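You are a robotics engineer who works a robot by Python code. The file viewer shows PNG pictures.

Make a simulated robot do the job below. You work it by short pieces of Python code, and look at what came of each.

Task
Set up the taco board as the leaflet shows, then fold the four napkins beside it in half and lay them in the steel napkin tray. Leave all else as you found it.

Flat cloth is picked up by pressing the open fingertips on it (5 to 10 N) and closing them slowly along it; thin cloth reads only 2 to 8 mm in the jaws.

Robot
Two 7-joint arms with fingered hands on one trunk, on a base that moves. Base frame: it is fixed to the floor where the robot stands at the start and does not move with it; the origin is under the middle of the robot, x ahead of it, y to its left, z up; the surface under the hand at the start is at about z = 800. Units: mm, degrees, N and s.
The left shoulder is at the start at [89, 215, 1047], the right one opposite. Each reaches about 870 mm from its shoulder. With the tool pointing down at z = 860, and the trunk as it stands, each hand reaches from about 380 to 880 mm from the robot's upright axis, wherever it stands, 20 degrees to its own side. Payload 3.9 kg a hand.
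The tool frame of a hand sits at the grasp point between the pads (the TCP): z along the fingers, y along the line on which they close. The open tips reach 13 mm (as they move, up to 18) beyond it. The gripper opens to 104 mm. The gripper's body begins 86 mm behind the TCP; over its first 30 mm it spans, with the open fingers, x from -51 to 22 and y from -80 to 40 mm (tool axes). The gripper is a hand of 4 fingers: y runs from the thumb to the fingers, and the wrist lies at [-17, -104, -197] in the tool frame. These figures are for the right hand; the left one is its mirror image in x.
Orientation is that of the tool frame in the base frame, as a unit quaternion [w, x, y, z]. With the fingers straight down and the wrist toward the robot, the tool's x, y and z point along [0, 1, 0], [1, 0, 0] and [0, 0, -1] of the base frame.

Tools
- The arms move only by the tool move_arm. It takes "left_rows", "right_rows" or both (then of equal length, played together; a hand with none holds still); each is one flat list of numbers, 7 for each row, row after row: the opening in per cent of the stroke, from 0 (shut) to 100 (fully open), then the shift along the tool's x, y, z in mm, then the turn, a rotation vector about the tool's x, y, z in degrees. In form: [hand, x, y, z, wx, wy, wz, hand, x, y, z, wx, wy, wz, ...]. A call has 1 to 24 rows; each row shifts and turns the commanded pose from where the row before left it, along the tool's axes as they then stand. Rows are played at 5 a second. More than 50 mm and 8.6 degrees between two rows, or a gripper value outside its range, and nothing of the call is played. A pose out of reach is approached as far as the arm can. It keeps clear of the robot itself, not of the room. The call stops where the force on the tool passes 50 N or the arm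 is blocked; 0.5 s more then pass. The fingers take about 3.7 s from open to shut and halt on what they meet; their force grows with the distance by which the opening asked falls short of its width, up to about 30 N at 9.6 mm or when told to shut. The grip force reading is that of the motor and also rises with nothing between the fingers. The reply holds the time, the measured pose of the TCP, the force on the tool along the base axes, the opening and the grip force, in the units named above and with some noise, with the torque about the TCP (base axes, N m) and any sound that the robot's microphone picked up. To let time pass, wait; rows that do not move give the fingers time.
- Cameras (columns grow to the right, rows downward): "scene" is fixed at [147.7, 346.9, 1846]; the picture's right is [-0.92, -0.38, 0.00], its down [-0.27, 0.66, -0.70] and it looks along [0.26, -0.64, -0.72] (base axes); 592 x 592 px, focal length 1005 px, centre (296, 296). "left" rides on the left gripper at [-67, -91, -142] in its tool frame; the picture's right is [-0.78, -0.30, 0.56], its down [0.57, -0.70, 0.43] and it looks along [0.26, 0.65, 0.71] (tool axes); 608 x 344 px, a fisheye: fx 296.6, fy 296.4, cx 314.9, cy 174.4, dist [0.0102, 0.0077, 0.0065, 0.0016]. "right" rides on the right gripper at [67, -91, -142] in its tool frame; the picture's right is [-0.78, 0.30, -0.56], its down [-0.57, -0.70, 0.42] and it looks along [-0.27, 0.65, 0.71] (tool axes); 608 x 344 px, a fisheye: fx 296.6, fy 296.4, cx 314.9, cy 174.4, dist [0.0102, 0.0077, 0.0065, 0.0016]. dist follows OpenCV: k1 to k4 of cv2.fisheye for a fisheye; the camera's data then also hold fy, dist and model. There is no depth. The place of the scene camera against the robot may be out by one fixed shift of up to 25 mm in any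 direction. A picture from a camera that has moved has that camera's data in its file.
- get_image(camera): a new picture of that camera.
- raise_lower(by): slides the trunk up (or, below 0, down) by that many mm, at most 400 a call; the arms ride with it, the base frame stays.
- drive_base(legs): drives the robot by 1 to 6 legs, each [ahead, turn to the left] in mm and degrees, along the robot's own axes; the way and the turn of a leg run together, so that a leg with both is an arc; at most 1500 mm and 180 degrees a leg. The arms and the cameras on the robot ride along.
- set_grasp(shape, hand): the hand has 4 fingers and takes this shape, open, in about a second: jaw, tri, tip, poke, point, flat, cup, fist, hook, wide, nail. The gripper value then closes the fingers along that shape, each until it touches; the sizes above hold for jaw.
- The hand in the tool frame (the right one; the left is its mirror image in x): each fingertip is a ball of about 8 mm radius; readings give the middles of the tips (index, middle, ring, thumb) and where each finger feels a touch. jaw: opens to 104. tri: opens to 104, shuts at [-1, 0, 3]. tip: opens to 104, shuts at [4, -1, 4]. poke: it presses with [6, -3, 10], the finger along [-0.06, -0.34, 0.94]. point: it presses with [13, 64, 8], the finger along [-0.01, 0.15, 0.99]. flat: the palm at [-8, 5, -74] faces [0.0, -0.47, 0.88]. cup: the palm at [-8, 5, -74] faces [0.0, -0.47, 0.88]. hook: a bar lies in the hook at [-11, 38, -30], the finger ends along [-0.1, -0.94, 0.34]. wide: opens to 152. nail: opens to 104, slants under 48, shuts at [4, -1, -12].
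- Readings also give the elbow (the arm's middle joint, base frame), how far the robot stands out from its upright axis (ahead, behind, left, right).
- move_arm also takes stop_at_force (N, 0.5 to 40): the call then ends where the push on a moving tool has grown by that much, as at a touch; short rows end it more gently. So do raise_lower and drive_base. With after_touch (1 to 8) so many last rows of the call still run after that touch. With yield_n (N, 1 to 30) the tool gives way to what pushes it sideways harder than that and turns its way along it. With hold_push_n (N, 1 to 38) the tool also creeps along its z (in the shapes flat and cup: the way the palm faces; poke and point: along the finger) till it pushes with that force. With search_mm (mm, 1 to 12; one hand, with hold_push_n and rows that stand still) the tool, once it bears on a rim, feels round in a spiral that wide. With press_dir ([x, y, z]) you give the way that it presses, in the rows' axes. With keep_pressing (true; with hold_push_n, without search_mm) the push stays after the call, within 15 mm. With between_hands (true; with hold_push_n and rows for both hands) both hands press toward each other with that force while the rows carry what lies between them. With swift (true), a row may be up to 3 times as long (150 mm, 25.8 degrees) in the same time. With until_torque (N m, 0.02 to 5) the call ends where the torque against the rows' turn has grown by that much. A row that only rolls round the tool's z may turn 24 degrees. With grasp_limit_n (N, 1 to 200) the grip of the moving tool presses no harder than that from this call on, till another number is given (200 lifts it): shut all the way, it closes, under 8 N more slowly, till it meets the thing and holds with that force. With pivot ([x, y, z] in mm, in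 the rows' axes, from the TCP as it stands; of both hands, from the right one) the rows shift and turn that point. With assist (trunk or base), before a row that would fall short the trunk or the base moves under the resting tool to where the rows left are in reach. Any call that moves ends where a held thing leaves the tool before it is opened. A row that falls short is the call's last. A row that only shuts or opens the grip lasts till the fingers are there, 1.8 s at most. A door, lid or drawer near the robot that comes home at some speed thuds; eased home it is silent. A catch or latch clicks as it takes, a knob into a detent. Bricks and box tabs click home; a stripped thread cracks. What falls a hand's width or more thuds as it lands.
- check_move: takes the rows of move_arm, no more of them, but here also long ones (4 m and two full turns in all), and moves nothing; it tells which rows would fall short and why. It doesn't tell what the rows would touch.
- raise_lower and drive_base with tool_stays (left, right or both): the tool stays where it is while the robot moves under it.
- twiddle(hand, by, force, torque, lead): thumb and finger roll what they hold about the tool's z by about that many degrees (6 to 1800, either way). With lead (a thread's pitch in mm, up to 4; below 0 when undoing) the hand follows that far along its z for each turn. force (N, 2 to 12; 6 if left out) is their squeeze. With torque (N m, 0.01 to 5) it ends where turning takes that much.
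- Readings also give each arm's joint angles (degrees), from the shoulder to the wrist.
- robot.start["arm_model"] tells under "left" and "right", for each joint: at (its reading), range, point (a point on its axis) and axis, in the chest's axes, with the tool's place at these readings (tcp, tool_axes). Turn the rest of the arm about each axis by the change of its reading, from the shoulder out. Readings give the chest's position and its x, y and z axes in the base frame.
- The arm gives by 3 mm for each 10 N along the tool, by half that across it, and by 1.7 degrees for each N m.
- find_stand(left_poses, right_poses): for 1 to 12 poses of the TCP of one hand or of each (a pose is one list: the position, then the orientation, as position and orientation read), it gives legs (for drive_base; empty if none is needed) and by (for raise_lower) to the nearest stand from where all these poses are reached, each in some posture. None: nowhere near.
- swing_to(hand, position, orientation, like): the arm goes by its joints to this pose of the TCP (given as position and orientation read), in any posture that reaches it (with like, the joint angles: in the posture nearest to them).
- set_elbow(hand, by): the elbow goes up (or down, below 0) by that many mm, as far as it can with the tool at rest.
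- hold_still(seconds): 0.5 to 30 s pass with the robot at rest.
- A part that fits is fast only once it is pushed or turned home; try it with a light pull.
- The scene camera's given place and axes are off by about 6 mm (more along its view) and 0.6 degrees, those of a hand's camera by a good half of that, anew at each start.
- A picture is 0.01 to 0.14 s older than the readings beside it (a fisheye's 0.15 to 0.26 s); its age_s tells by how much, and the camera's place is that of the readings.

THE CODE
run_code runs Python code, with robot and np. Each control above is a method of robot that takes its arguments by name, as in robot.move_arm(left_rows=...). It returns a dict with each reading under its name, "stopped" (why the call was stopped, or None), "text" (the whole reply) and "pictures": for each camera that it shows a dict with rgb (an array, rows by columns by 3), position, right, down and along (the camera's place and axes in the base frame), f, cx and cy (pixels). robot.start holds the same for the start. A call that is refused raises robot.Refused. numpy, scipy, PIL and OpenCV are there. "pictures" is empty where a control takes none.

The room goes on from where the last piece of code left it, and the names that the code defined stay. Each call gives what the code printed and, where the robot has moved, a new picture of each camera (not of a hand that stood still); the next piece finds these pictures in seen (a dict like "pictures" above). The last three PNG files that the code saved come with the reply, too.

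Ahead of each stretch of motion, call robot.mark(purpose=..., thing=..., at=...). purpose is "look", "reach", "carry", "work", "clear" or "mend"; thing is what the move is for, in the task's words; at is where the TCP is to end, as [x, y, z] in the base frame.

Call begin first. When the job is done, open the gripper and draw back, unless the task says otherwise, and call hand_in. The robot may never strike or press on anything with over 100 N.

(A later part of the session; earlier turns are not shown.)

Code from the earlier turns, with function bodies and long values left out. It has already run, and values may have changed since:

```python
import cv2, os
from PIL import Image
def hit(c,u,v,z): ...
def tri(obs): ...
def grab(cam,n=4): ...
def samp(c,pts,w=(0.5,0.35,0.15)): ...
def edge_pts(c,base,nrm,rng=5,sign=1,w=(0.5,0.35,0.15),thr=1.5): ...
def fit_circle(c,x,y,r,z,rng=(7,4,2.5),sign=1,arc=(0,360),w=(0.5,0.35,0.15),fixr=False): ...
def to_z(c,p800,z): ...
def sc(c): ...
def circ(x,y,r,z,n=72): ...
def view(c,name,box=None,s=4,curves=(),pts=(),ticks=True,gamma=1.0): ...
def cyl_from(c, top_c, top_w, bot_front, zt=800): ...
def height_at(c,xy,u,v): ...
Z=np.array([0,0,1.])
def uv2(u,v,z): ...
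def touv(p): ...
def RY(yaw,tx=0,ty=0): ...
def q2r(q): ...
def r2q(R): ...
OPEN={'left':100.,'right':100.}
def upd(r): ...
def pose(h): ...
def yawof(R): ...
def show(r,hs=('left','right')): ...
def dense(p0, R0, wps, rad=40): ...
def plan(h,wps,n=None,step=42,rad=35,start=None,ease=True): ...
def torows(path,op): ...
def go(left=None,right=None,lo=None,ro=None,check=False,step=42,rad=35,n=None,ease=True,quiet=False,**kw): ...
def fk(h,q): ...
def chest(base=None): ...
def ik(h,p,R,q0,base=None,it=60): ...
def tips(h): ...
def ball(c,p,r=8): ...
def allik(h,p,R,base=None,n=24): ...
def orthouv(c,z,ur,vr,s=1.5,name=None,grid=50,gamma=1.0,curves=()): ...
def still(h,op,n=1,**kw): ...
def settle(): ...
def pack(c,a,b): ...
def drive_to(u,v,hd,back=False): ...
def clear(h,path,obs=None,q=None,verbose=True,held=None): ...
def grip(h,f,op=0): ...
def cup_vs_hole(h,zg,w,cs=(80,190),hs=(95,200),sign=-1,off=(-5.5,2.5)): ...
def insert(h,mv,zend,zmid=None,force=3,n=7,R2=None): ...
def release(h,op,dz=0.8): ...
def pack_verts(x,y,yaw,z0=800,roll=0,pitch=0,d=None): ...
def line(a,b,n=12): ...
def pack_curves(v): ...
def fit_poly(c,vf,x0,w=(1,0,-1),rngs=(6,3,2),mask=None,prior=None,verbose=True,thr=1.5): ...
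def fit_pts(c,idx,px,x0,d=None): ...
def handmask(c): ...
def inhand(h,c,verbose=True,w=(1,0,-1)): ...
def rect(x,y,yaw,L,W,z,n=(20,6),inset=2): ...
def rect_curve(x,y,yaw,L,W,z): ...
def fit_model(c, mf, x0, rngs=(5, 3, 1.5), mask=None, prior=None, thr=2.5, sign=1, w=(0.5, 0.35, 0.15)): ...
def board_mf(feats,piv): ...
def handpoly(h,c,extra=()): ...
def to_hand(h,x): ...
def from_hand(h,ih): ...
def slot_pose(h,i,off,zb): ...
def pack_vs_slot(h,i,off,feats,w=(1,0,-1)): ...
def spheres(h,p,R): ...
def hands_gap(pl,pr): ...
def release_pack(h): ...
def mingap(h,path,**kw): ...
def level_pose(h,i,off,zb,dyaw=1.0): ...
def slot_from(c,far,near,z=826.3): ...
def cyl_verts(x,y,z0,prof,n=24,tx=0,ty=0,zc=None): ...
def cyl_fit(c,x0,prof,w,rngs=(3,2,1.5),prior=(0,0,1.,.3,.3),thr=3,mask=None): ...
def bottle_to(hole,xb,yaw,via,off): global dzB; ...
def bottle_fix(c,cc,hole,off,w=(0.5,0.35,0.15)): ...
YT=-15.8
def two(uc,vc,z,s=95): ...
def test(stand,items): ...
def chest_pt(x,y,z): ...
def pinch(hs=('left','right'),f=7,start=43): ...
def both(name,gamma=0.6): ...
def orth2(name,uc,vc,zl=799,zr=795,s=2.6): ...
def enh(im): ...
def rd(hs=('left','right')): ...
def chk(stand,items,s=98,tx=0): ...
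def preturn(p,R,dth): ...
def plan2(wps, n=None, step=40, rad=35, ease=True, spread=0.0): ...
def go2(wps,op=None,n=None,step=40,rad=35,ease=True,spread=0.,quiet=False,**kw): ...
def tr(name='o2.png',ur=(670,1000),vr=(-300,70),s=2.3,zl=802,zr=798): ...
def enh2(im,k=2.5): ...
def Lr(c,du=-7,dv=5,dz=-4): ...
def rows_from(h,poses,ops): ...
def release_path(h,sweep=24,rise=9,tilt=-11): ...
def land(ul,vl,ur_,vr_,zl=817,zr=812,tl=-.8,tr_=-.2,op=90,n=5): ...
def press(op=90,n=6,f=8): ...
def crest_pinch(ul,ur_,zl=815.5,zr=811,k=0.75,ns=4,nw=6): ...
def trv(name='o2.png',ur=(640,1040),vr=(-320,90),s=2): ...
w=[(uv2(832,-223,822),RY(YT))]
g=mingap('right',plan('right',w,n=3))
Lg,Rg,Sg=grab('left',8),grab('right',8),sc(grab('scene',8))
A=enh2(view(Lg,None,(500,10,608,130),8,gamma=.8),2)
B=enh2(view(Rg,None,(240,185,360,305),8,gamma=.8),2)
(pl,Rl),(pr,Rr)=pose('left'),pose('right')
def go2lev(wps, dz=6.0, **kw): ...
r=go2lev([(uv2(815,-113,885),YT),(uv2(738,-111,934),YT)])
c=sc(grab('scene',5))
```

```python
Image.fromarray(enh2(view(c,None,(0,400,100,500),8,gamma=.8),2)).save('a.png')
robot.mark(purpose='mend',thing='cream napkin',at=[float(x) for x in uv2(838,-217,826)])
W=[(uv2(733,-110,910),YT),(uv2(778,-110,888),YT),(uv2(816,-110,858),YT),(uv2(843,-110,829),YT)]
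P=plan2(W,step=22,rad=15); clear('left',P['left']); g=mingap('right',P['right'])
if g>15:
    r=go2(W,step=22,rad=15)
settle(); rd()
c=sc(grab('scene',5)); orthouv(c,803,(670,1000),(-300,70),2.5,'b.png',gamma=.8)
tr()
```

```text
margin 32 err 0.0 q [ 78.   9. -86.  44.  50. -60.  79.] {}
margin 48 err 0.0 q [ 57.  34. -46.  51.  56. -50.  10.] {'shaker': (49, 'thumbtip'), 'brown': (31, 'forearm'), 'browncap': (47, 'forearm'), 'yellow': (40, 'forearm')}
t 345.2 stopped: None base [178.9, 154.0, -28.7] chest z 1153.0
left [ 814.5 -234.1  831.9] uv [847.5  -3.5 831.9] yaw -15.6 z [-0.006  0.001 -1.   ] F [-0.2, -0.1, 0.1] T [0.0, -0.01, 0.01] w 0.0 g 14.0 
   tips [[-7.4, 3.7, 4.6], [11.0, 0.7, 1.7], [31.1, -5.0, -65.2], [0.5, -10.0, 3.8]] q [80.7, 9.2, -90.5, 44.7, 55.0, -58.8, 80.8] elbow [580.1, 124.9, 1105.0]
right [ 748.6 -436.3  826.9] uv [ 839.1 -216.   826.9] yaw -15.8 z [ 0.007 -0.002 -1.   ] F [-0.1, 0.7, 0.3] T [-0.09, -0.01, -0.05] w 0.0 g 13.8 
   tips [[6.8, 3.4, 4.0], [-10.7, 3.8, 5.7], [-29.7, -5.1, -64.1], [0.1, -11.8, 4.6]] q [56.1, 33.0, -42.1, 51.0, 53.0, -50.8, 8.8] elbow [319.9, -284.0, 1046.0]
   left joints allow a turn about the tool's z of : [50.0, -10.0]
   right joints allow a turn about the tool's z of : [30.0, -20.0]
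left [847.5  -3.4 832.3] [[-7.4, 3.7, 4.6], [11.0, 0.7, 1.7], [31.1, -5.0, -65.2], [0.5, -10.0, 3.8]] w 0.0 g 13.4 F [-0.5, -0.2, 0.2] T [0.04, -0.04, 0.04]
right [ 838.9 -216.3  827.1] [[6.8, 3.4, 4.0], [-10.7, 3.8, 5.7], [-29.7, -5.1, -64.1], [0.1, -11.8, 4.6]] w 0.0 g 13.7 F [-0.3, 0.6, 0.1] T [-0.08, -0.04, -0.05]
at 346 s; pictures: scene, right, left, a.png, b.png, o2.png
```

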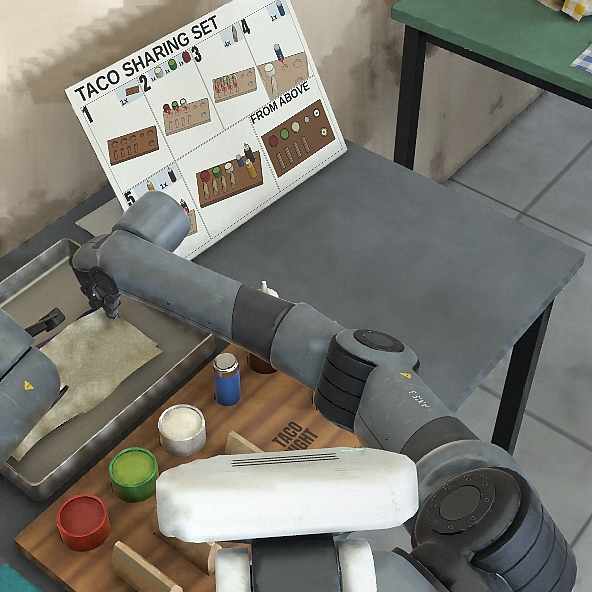

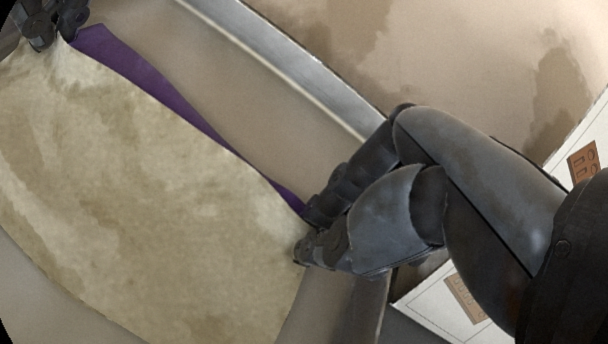

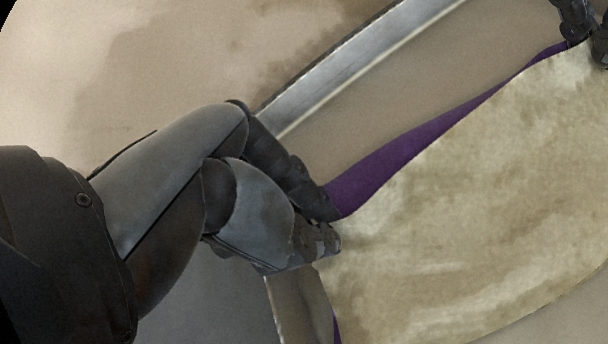

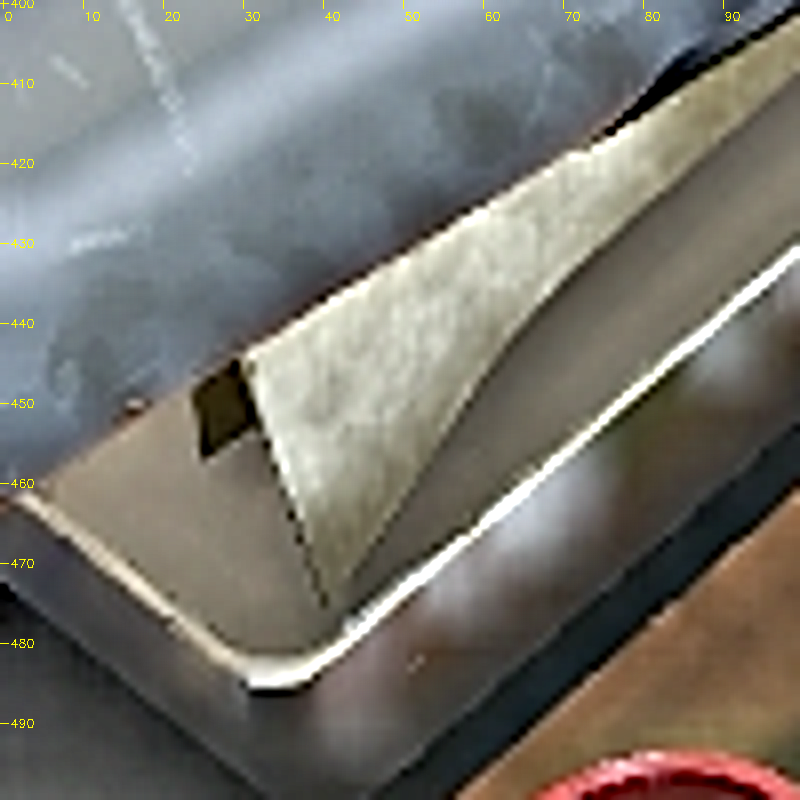

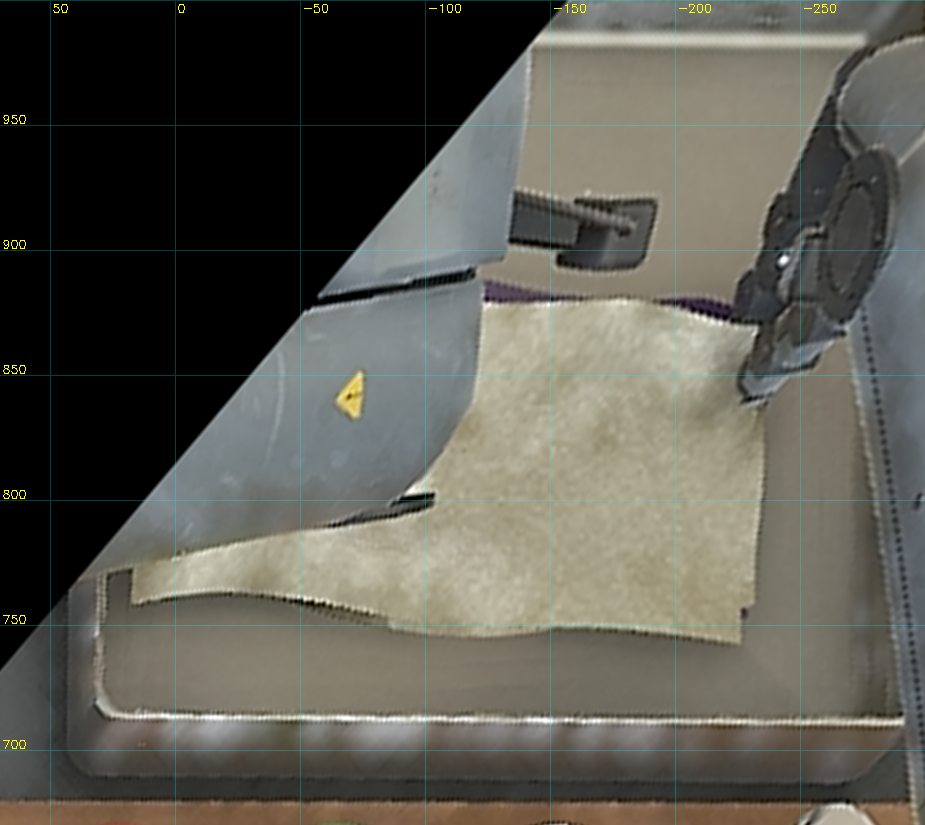

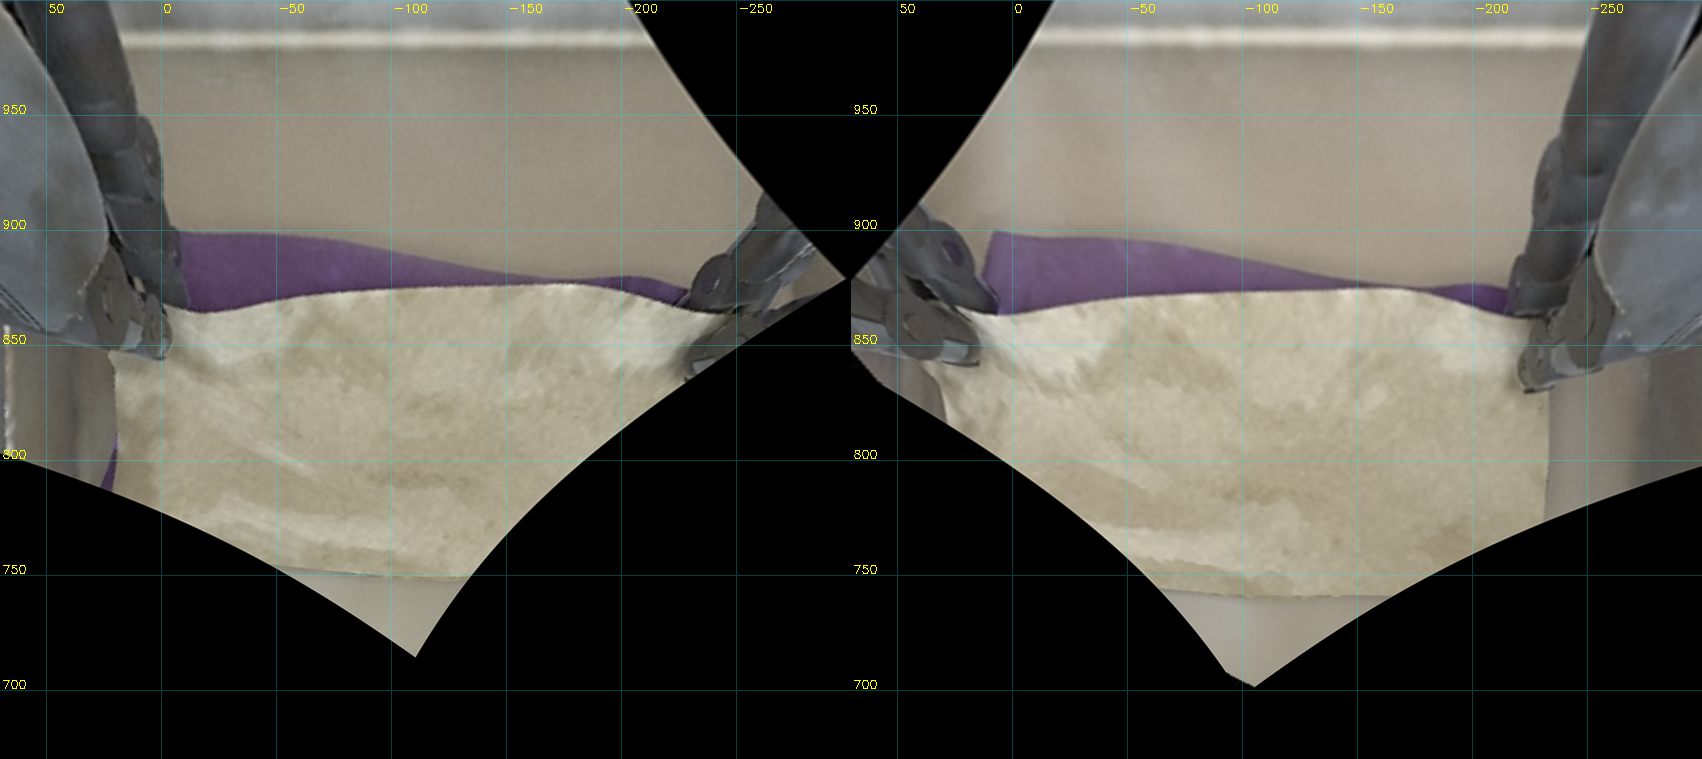

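```python
Lg,Rg,Sg=grab('left',8),grab('right',8),sc(grab('scene',10))
Image.fromarray(enh2(view(Sg,None,(0,330,170,480),8,gamma=.8),2)).save('c.png')
Image.fromarray(enh2(view(Lg,None,(310,180,608,344),5,gamma=.9),2.5)).save('a.png')
Image.fromarray(enh2(view(Rg,None,(0,40,220,344),4,gamma=.9),2.5)).save('b.png')
```

```text
at 346 s; pictures: c.png, a.png, b.png
```

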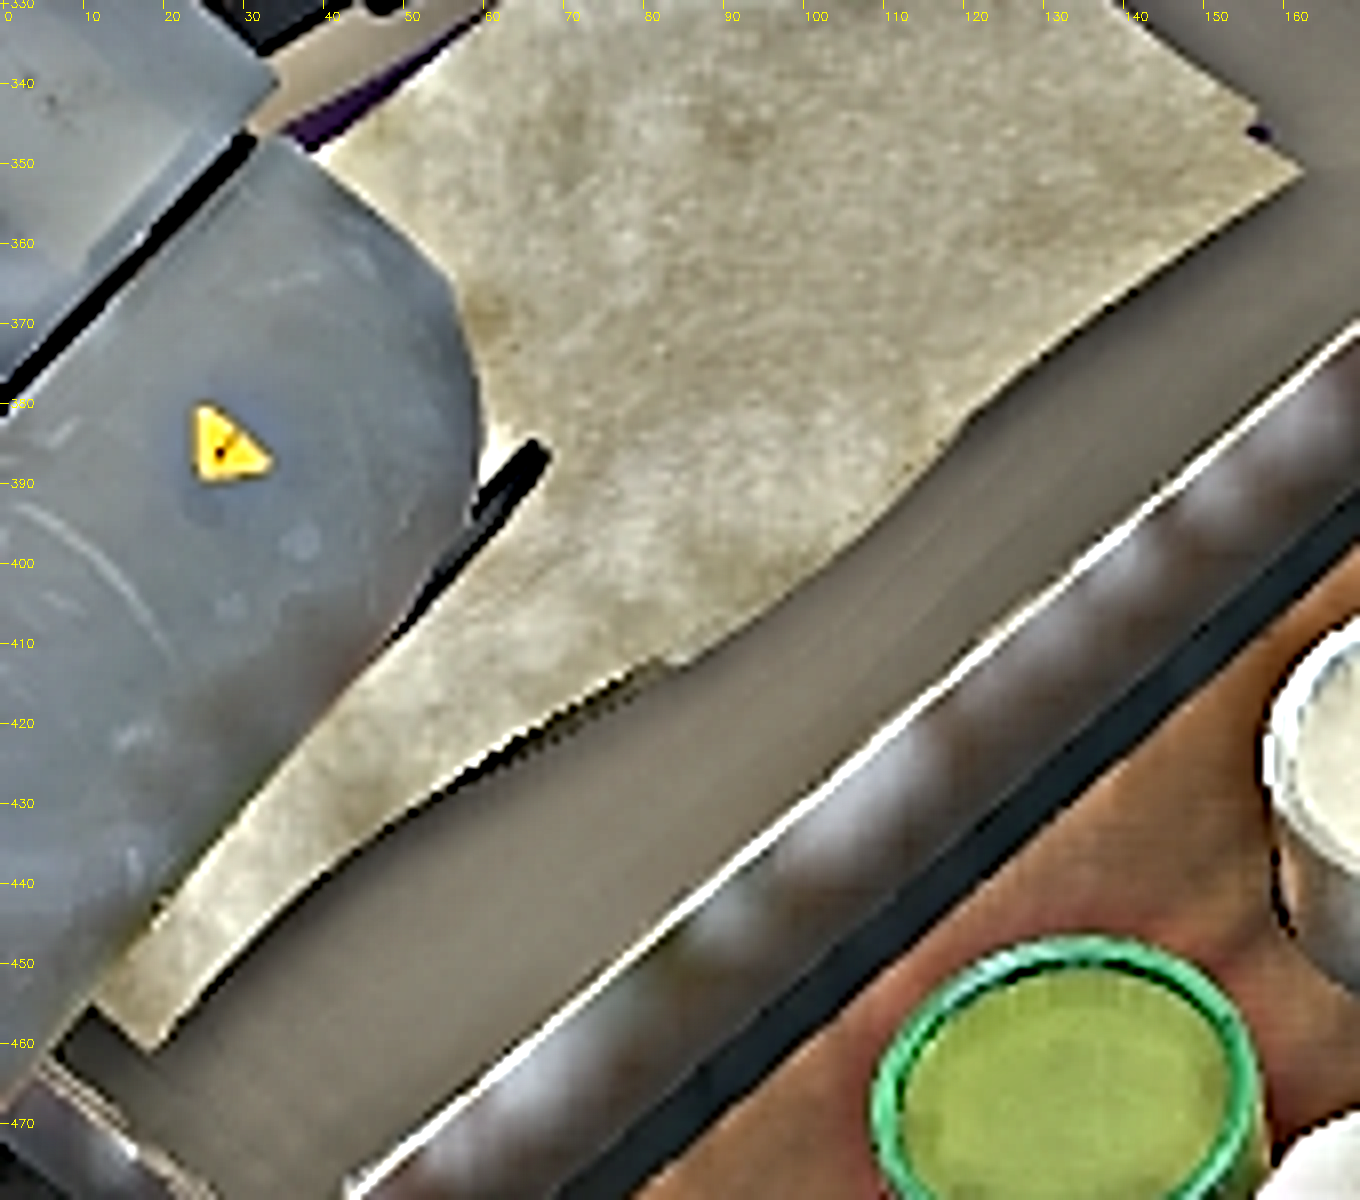

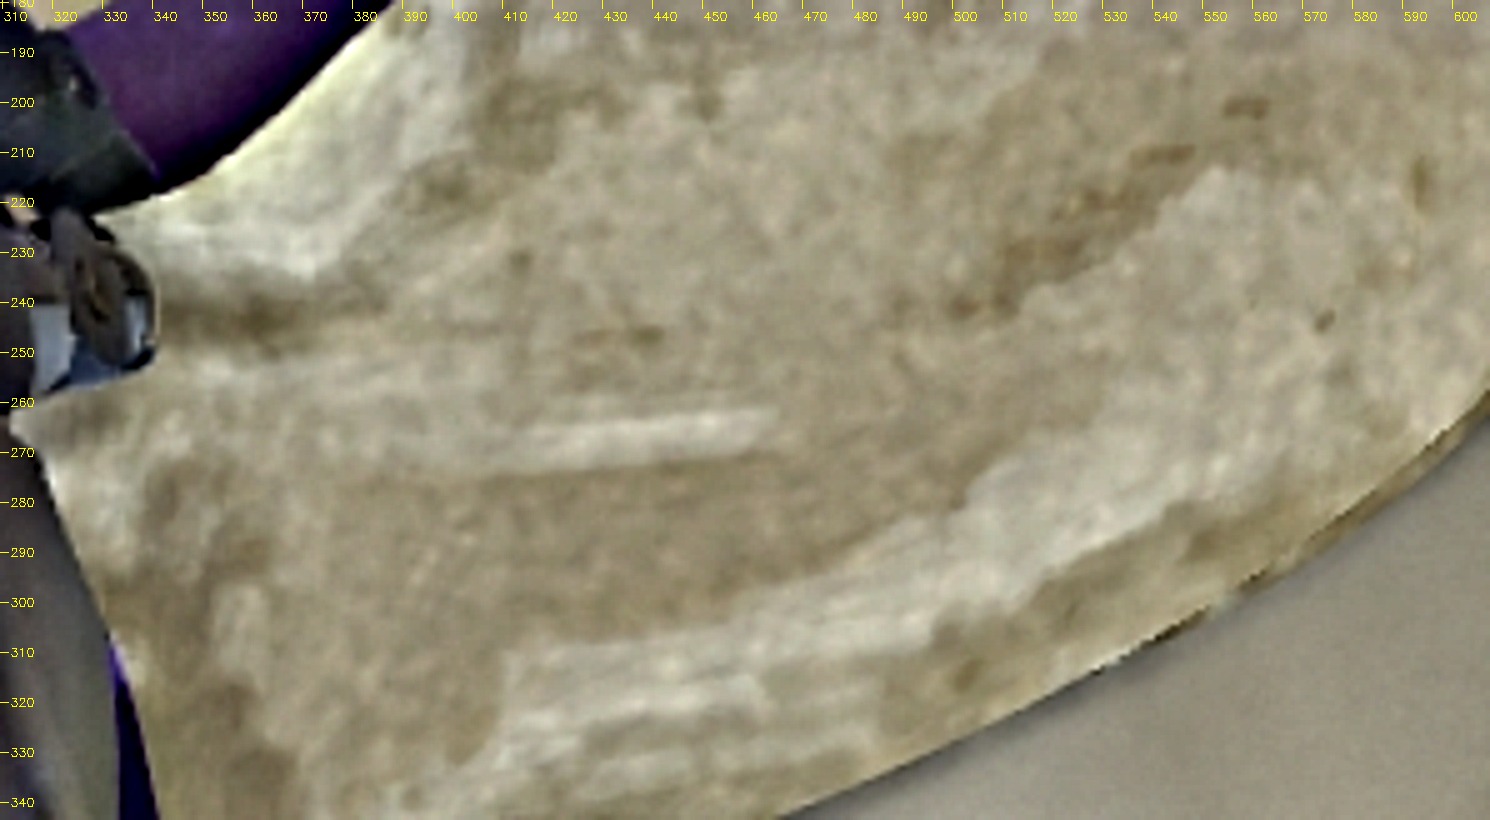

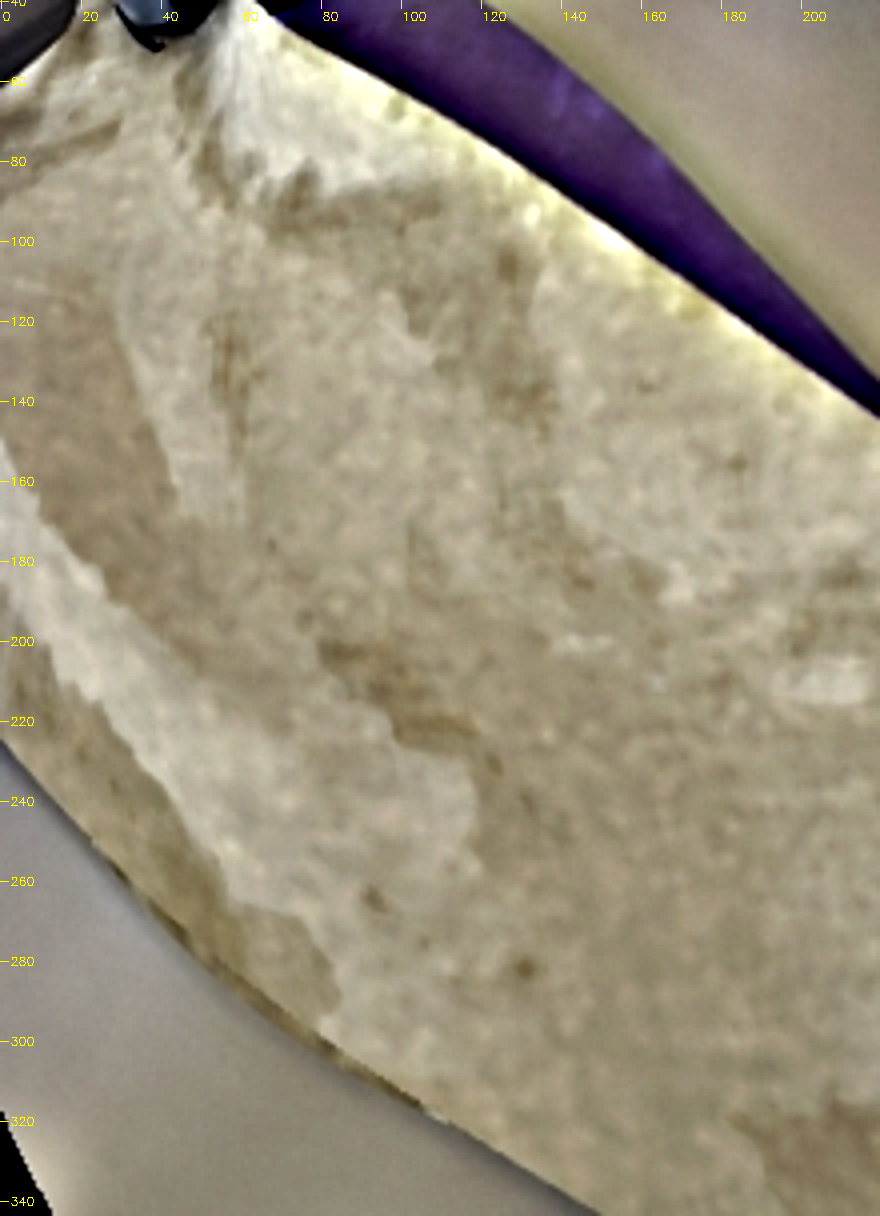

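```python
for z in (812,822,832):
    print(z,'hanging T corner',touv(hit(Sg,40.5,475.5,z)),'B corner',touv(hit(Sg,25,457,z)))
# height of the near edge now: planes at which scene and hand cameras agree
for z in (803,810,817):
    ims=[orthouv(Sg,z+2,(730,830),(-160,50),4,gamma=.8),orthouv(Lr(Lg,-2,5,-1),z+2,(730,830),(-160,50),4,gamma=.8)]
    ims=[enh2(i,2) for i in ims]
    globals()['row%d'%z]=np.hstack(ims)
Image.fromarray(np.vstack([row803,row810,row817])).save('a.png')
rd()
```

```text
812 hanging T corner [714.8  17.9 812. ] B corner [750.6  11.3 812. ]
822 hanging T corner [708.3  21.4 822. ] B corner [743.7  14.9 822. ]
832 hanging T corner [701.7  24.8 832. ] B corner [736.8  18.4 832. ]
left [847.5  -3.4 832.3] [[-7.4, 3.7, 4.6], [11.0, 0.7, 1.7], [31.1, -5.0, -65.2], [0.5, -10.0, 3.8]] w 0.0 g 13.4 F [-0.5, -0.2, 0.2] T [0.04, -0.04, 0.04]
right [ 838.9 -216.3  827.1] [[6.8, 3.4, 4.0], [-10.7, 3.8, 5.7], [-29.7, -5.1, -64.1], [0.1, -11.8, 4.6]] w 0.0 g 13.7 F [-0.3, 0.6, 0.1] T [-0.08, -0.04, -0.05]
at 346 s; pictures: a.png
```

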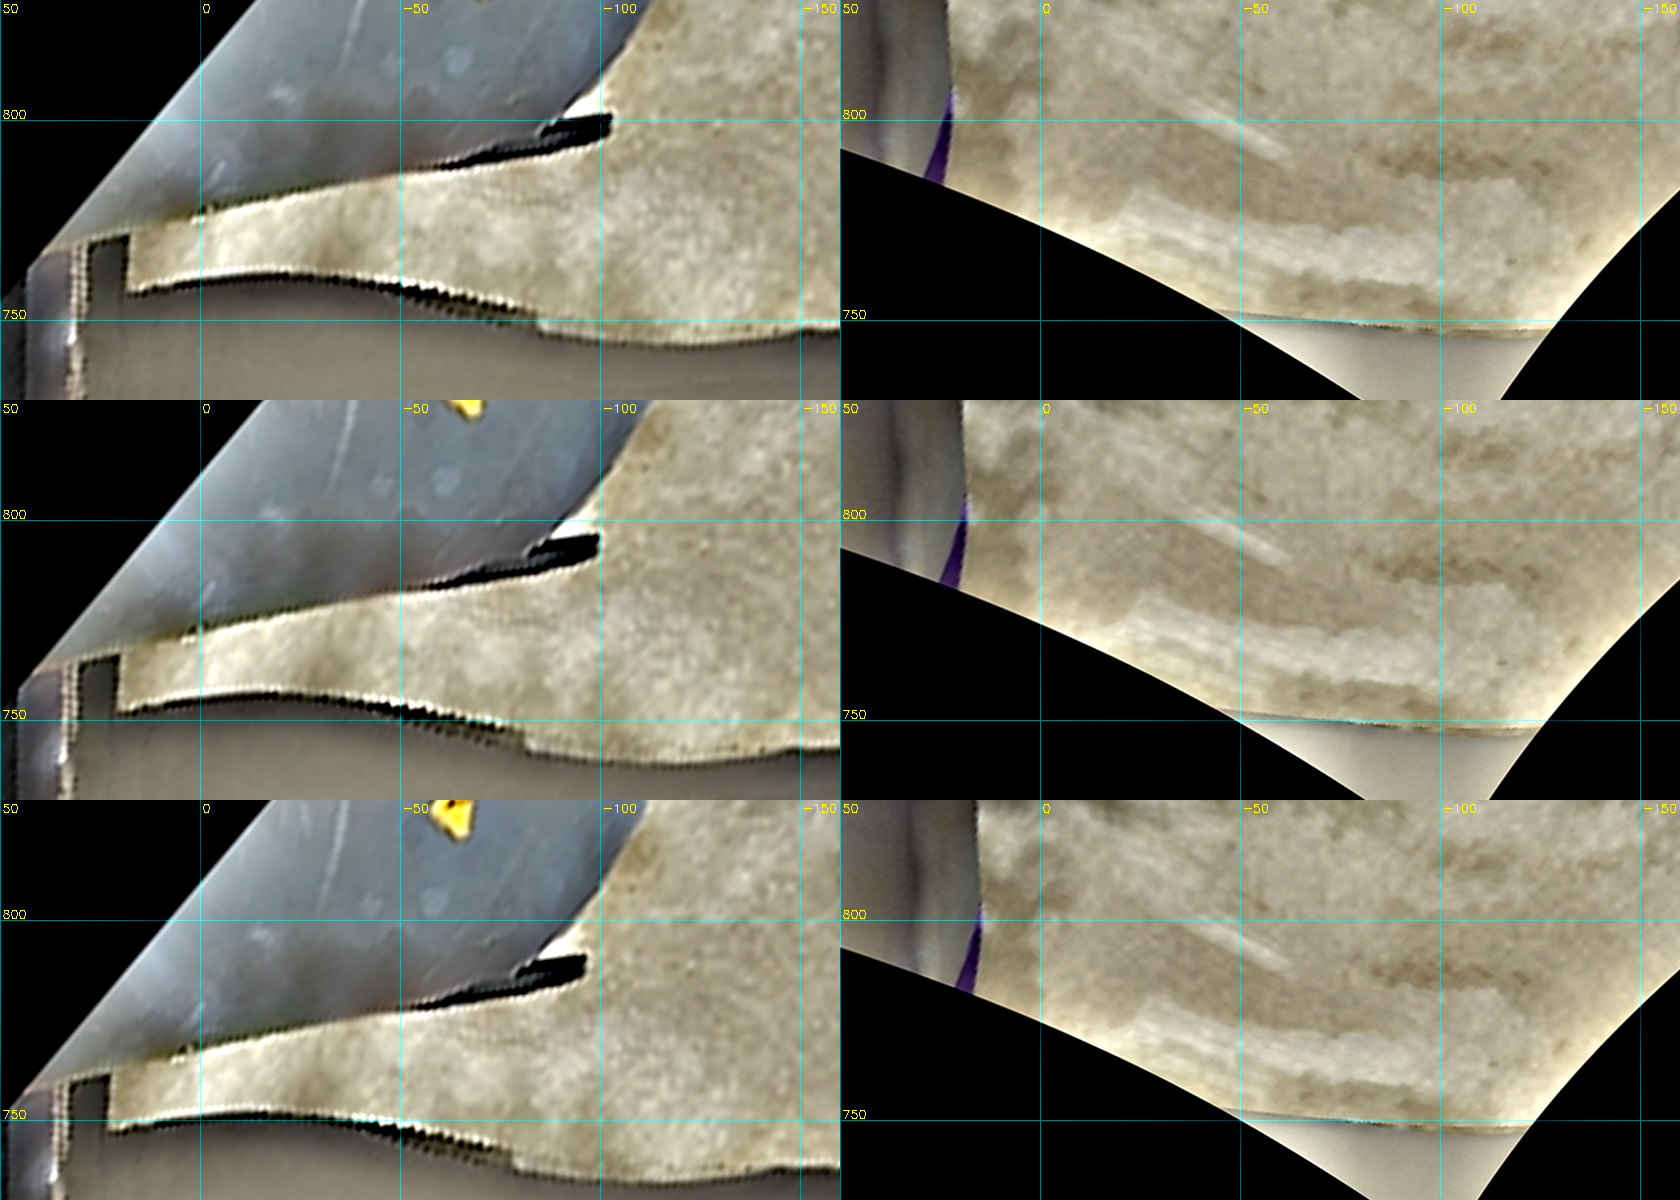

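```python
Pl,Pr=release_path('left',sweep=20,tilt=-10),release_path('right',sweep=20,tilt=-10)
clear('left',Pl); g=mingap('right',Pr)
ck=robot.check_move(left_rows=torows(Pl,30),right_rows=torows(Pr,30))['text']; print(ck.splitlines()[0])
if g>15 and ck.startswith('every row'):
    robot.mark(purpose='clear',thing='cream napkin',at=[float(x) for x in Pr[-1][0]])
    ops=[34]*8+[40,50,60,70]
    r=upd(robot.move_arm(left_rows=torows(Pl,ops),right_rows=torows(Pr,ops))); OPEN['left']=OPEN['right']=70.; show(r)
    settle()
c=sc(grab('scene',5)); orthouv(c,808,(670,1000),(-300,70),2.5,'b.png',gamma=.8)
both('now.png',.8); tr(zl=812,zr=808)
for st in ((130,197,0,1150),(130,197,0,1300),(-16,230,-12.9,1150),(30,220,-12.9,1150)):
    print(st); chk(st,[(545,246,895),(558,246,809),(560,240,930)],s=101)
for st in ((130,197,20,1150),(130,197,27,1150),(130,197,34,1150)):
    print(st); chk(st,[(545,533,895),(560,533,809),(560,533,930)],s=101)
```

```text
margin 29 err 0.0 q [ 82.  17. -74.  60.  48. -74.  78.] {}
margin 44 err 0.0 q [ 58.  42. -39.  66.  55. -63.  14.] {'brown': (31, 'forearm'), 'browncap': (44, 'forearm'), 'yellow': (47, 'forearm')}
every row is in reach
t 348.8 stopped: None base [178.9, 154.0, -28.7] chest z 1151.9
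left [ 800.8 -231.   932.1] uv [833.4  -4.2 932.1] yaw -16.1 z [ 0.005  0.004 -1.   ] F [-0.5, -0.4, 0.3] T [0.05, -0.02, 0.03] w 72.2 g 0.1 
   tips [[-11.0, 43.0, 4.4], [10.5, 43.8, 4.5], [29.5, -7.1, -53.9], [-0.3, -44.0, 2.5]] q [88.5, 19.5, -86.1, 61.7, 57.9, -69.2, 82.0] elbow [607.9, 150.9, 1159.9]
right [ 734.7 -432.8  926.5] uv [ 824.8 -216.4  926.5] yaw -15.5 z [-0.004  0.005 -1.   ] F [-0.1, 0.3, -0.3] T [-0.05, -0.03, -0.03] w 72.9 g 0.1 
   tips [[11.5, 44.0, 4.0], [-10.6, 43.1, 4.3], [-30.1, -7.3, -55.1], [0.4, -44.5, 3.2]] q [58.1, 41.4, -38.7, 65.5, 55.1, -63.4, 13.3] elbow [299.1, -313.0, 1072.8]
   left joints allow a turn about the tool's z of : [80.0, -30.0]
   right joints allow a turn about the tool's z of : [30.0, -30.0]
(130, 197, 0, 1150)
(545, 246, 895): l m2 q=[ 55  90 -81 142  26 -71  95]!127 r m2 q=[  31   43  -59  142   13 -104   78]!1 el[ 364. -188.  968.] wr[ 442.  128. 1091.] d[266. 170.]
(558, 246, 809): l m3 q=[ 39  75 -80 141  11 -70  94] r m12 q=[ 24  43 -65 132   3 -90  78] el[ 332. -193.  949.] wr[ 454.  128. 1006.] d[294. 195.]
(560, 240, 930): l m2 q=[ 27  73 -44 142  32 -87  79]!86 r m2 q=[  41   49  -58  142   25 -103   83]!15 el[ 394. -204. 1015.] wr[ 466.  122. 1121.] d[235. 142.]
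(130, 197, 0, 1300)
(545, 246, 895): l m11 q=[ 41  71 -93 133   0 -66 102] r m20 q=[ 11  36 -62 123 -10 -82  72] el[ 269. -171. 1057.] wr[ 440.  128. 1092.] d[365. 273.]
(558, 246, 809): l m28 q=[ 28  60 -85 115  -7 -59  99] r m36 q=[  9  32 -64 107 -14 -69  75] el[ 260. -156. 1047.] wr[ 454.  128. 1006.] d[369. 282.]
(560, 240, 930): l m8 q=[ 30  69 -74 136   6 -71  90] r m17 q=[  9  32 -56 126  -8 -86  64] el[ 266. -158. 1049.] wr[ 456.  122. 1126.] d[369. 279.]
(-16, 230, -12.9, 1150)
(545, 246, 895): l m8 q=[ 63  89 -83 135  38 -64  93] r m32 q=[ 54  31 -61 108  29 -83  66] el[ 233. -145. 1022.] wr[ 440.  128. 1092.] d[392. 305.]
(558, 246, 809): l m19 q=[ 50  79 -82 125  25 -60  96] r m43 q=[ 51  29 -69  98  23 -71  68] el[ 225. -136. 1001.] wr[ 454.  128. 1006.] d[392. 309.]
(560, 240, 930): l m10 q=[ 59  87 -71 134  45 -68  87] r m35 q=[ 65  37 -66 108  39 -80  69] el[ 252. -160. 1078.] wr[ 456.  122. 1126.] d[384. 297.]
(30, 220, -12.9, 1150)
(545, 246, 895): l m2 q=[ 59  95 -83 142  33 -64  96]!22 r m26 q=[ 53  34 -64 117  28 -87  71] el[ 269. -168. 1020.] wr[ 440.  128. 1092.] d[360. 265.]
(558, 246, 809): l m11 q=[ 45  84 -82 133  20 -62  99] r m36 q=[ 50  33 -73 108  21 -75  74] el[ 260. -163. 1002.] wr[ 454.  128. 1006.] d[362. 271.]
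(560, 240, 930): l m2 q=[ 51  93 -65 142  43 -69  90]!11 r m26 q=[ 66  41 -69 118  39 -82  77] el[ 290. -185. 1088.] wr[ 456.  122. 1127.] d[351. 260.]
(130, 197, 20, 1150)
(545, 533, 895): l m16 q=[ 64  96 -84 128  57 -34  46] r m13 q=[  80   27  -86  116   48 -102  125] el[ 569.   90. 1126.] wr[ 441.  415. 1092.] d[408. 391.]
(560, 533, 809): l m26 q=[ 52  85 -83 118  42 -30  54] r m23 q=[ 77  24 -96 108  41 -92 128] el[ 563.   95. 1101.] wr[ 456.  415. 1006.] d[405. 388.]
(560, 533, 930): l m17 q=[ 64  95 -76 127  66 -40  41] r m26 q=[101  32 -95 117  64 -89 130] el[ 563.   98. 1234.] wr[ 456.  415. 1127.] d[455. 419.]
(130, 197, 27, 1150)
(545, 533, 895): l m21 q=[ 68  84 -84 123  59 -38  43] r m14 q=[  82   36  -88  122   51 -101  131] el[ 593.  104. 1149.] wr[ 441.  415. 1092.] d[425. 408.]
(560, 533, 809): l m31 q=[ 57  74 -83 113  46 -34  47] r m21 q=[ 75  33 -97 114  41 -93 132] el[ 587.  106. 1108.] wr[ 456.  415. 1006.] d[415. 400.]
(560, 533, 930): l m22 q=[ 68  83 -76 121  66 -43  39] r m20 q=[ 99  40 -97 124  64 -90 134] el[ 585.  107. 1239.] wr[ 456.  415. 1127.] d[461. 428.]
(130, 197, 34, 1150)
(545, 533, 895): l m27 q=[ 72  72 -84 117  62 -40  40] r m13 q=[  81   46  -90  129   53 -101  135] el[ 613.  117. 1162.] wr[ 441.  415. 1092.] d[440. 424.]
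(560, 533, 809): l m37 q=[ 61  63 -83 107  50 -36  42] r m19 q=[ 73  42 -96 120  40 -95 135] el[ 608.  116. 1110.] wr[ 456.  415. 1006.] d[424. 414.]
(560, 533, 930): l m28 q=[ 71  71 -76 115  67 -46  36] r m14 q=[ 97  50 -98 130  63 -92 136] el[ 604.  116. 1239.] wr[ 456.  415. 1127.] d[467. 439.]
at 349 s; pictures: scene, right, left, b.png, now.png, o2.png
```

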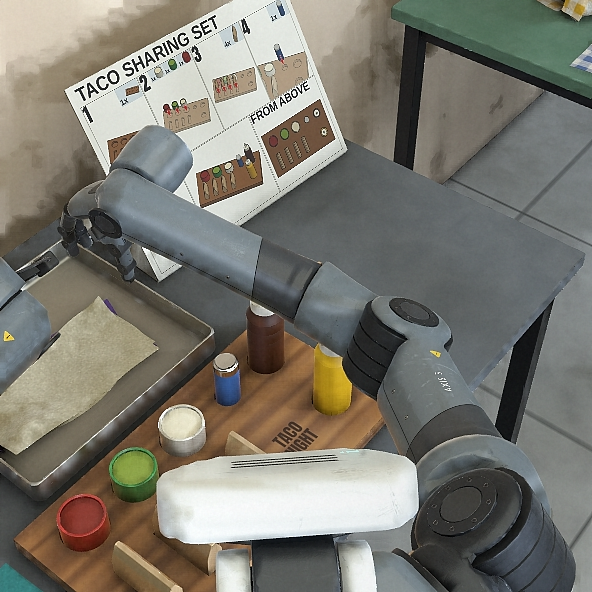

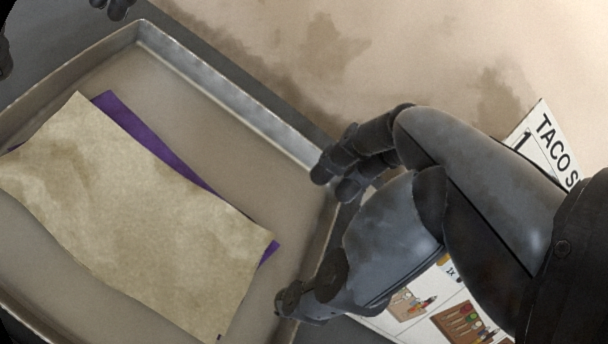

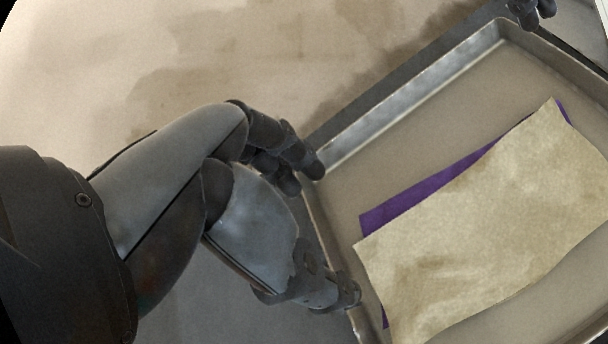

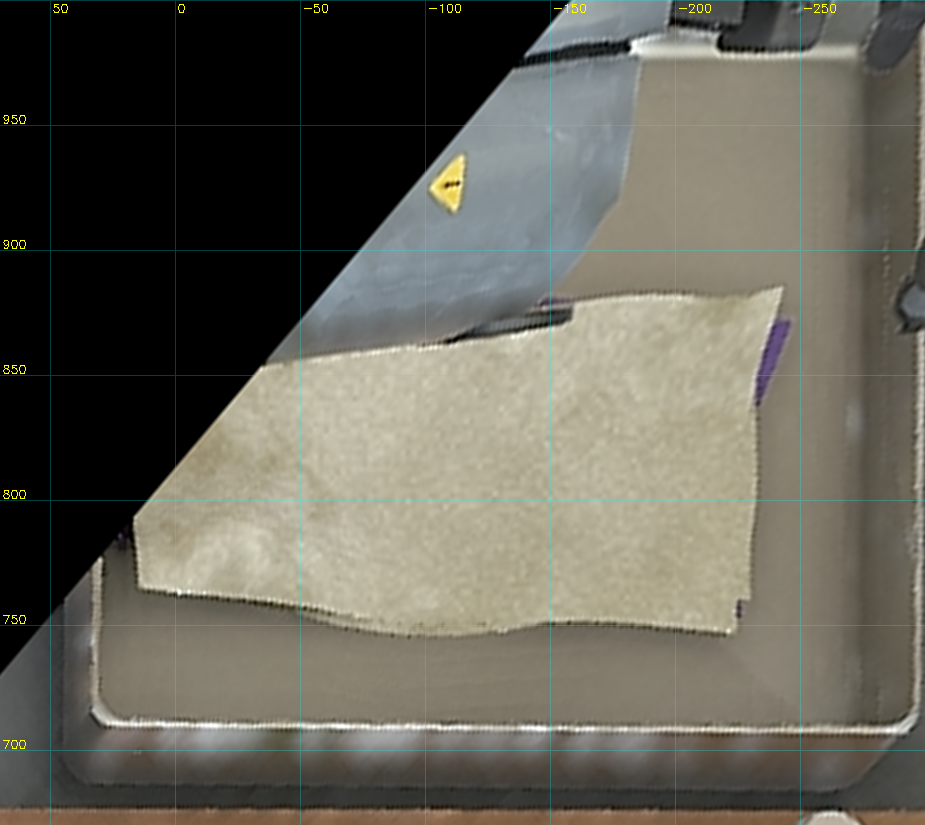

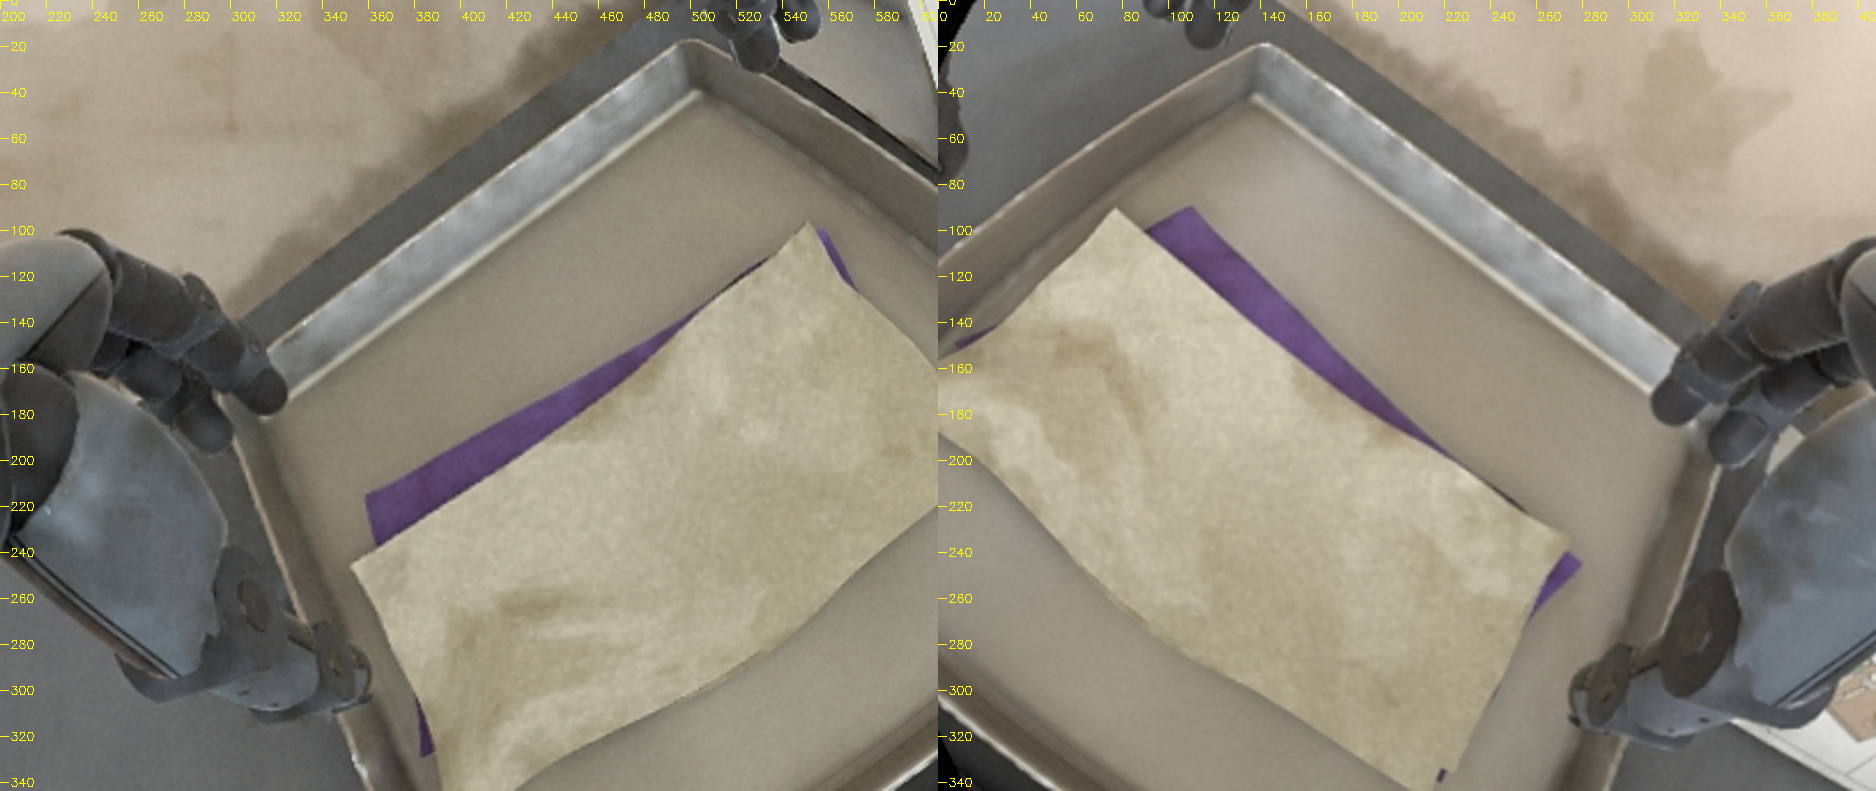

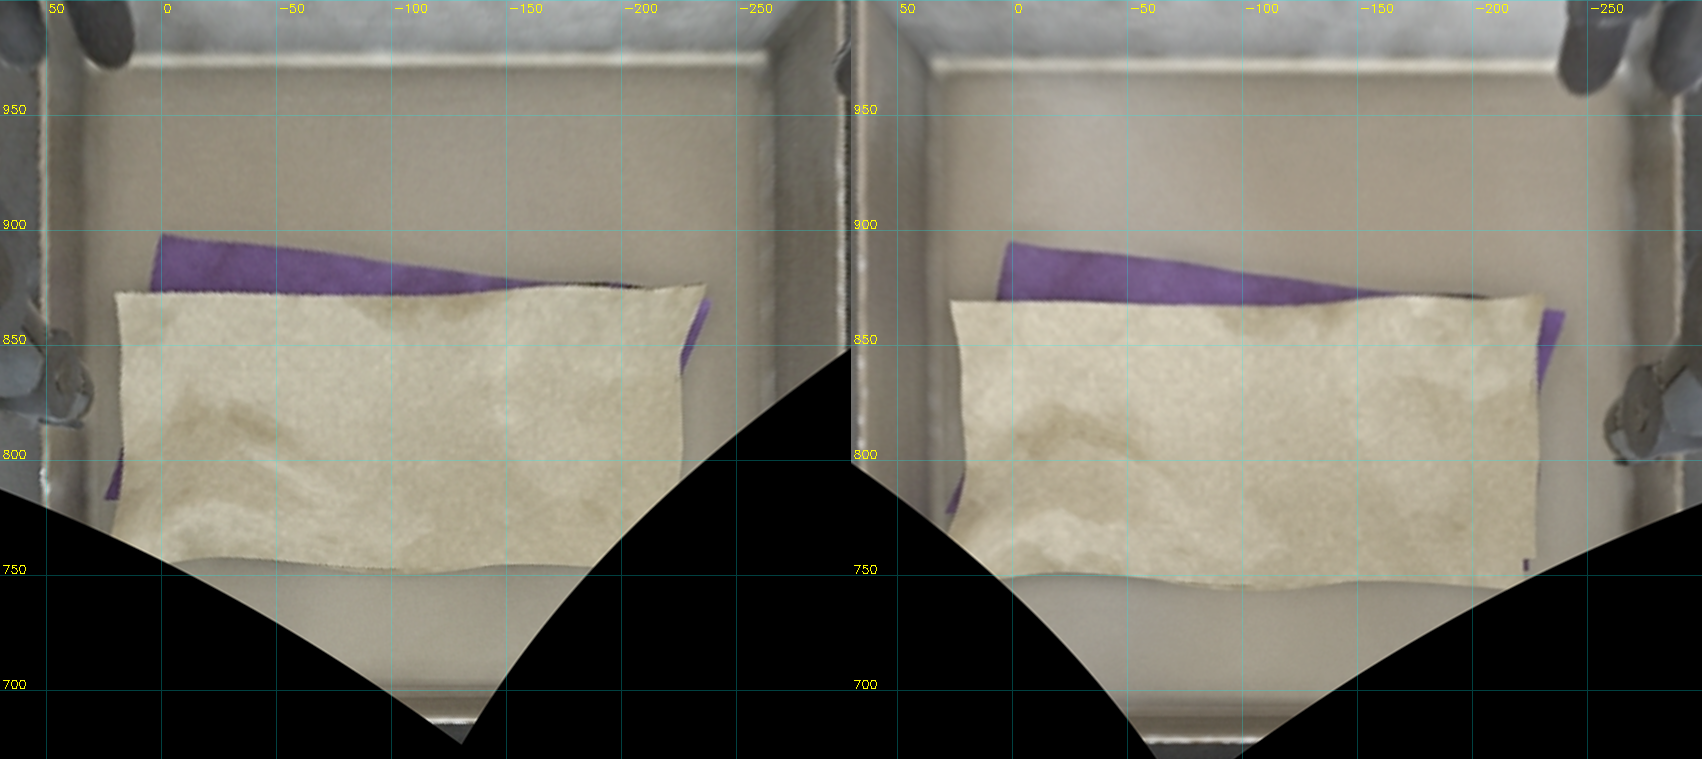

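```python
Lg,Rg,Sg=grab('left',12),grab('right',12),sc(grab('scene',12))
def heightmap(A,B,ur,vr,zs,s=1.5,win=6):
    best=None; cs=[]
    for z in zs:
        a=orthouv(A,z,ur,vr,s,grid=0).astype(np.float32).mean(2); b=orthouv(B,z,ur,vr,s,grid=0).astype(np.float32).mean(2)
        hp=lambda x:cv2.GaussianBlur(x,(0,0),.8*s)-cv2.GaussianBlur(x,(0,0),4*s)
        a,b=np.clip(hp(a),-6,6),np.clip(hp(b),-6,6); G=lambda x:cv2.GaussianBlur(x,(0,0),win*s)
        cs.append(G(a*b)/np.sqrt(G(a*a)*G(b*b)+1e-6))
    cs=np.array(cs); return np.array(zs)[cs.argmax(0)],cs.max(0)
ur,vr=(735,905),(-250,40)
sc_=[]
for du in (-8,-7,-6,-5,-4,-3,-2):
    H,C=heightmap(Lr(Lg,du,3,-4),Rg,(760,865),(-200,10),list(range(796,845,2)),s=1.); sc_.append((round(float(C.mean()),3),du))
print(sc_); du=max(sc_)[1]
H,C=heightmap(Lr(Lg,du,3,-4),Rg,ur,vr,list(range(790,850,1)))
print('     v:',list(range(20,-241,-20)))
for u_ in range(890,740,-10):
    print(u_,' '.join('%4d'%H[int((ur[1]-u_)*1.5),int((vr[1]-v_)*1.5)] if C[int((ur[1]-u_)*1.5),int((vr[1]-v_)*1.5)]>.45 else '   .' for v_ in range(20,-241,-20)))
Image.fromarray(enh2(view(Sg,None,(0,370,120,480),10,gamma=.6),2)).save('c.png')
Image.fromarray(enh2(view(Lg,None,(340,200,520,344),7,gamma=.7),2.5)).save('a.png')
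```

```text
[(0.334, -8), (0.522, -7), (0.661, -6), (0.656, -5), (0.515, -4), (0.375, -3), (0.298, -2)]
     v: [20, 0, -20, -40, -60, -80, -100, -120, -140, -160, -180, -200, -220, -240]
890  805  806  794  790  831    .  825  790  808  806  796  806  800  819
880  806  806  803  796  797  790  791  791  830  819  800  820  812  819
870    .  809  812  816  809  790  803  805  845  829  800  833  815  831
860  816  805  825  808  801  826  824  824  828  834  849  843  808  807
850  816  807  848  847  843  843  840  840  844  843  849  845  798  793
840  814  808  849  847  847  800  800  849  797  794  794    .  793  791
830  814  807    .  802  800  799  799  797  793  793    .    .  793  791
820  813  808    .  802  800  798  797  796  793  793  792  790  792  790
810  810  811    .  803  800  799  797  796  794  793  792  791  791  790
800  811  812    .    .    .  798  797  796  795  793  792  791  791    .
790  812  813    .    .    .  799  798  797  795  794  793  792  790    .
780  814  809  817  811  803  799  798  797  796  794  792  791    .    .
770    .  810  818  814  806  801  798  798  797  795  792  790    .    .
760  803  818  813  811  808  802  797  797  796  795  792    .    .    .
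750  809  824  791  807  810  802  797  795  790  792  790    .    .    .
at 349 s; pictures: c.png, a.png
```

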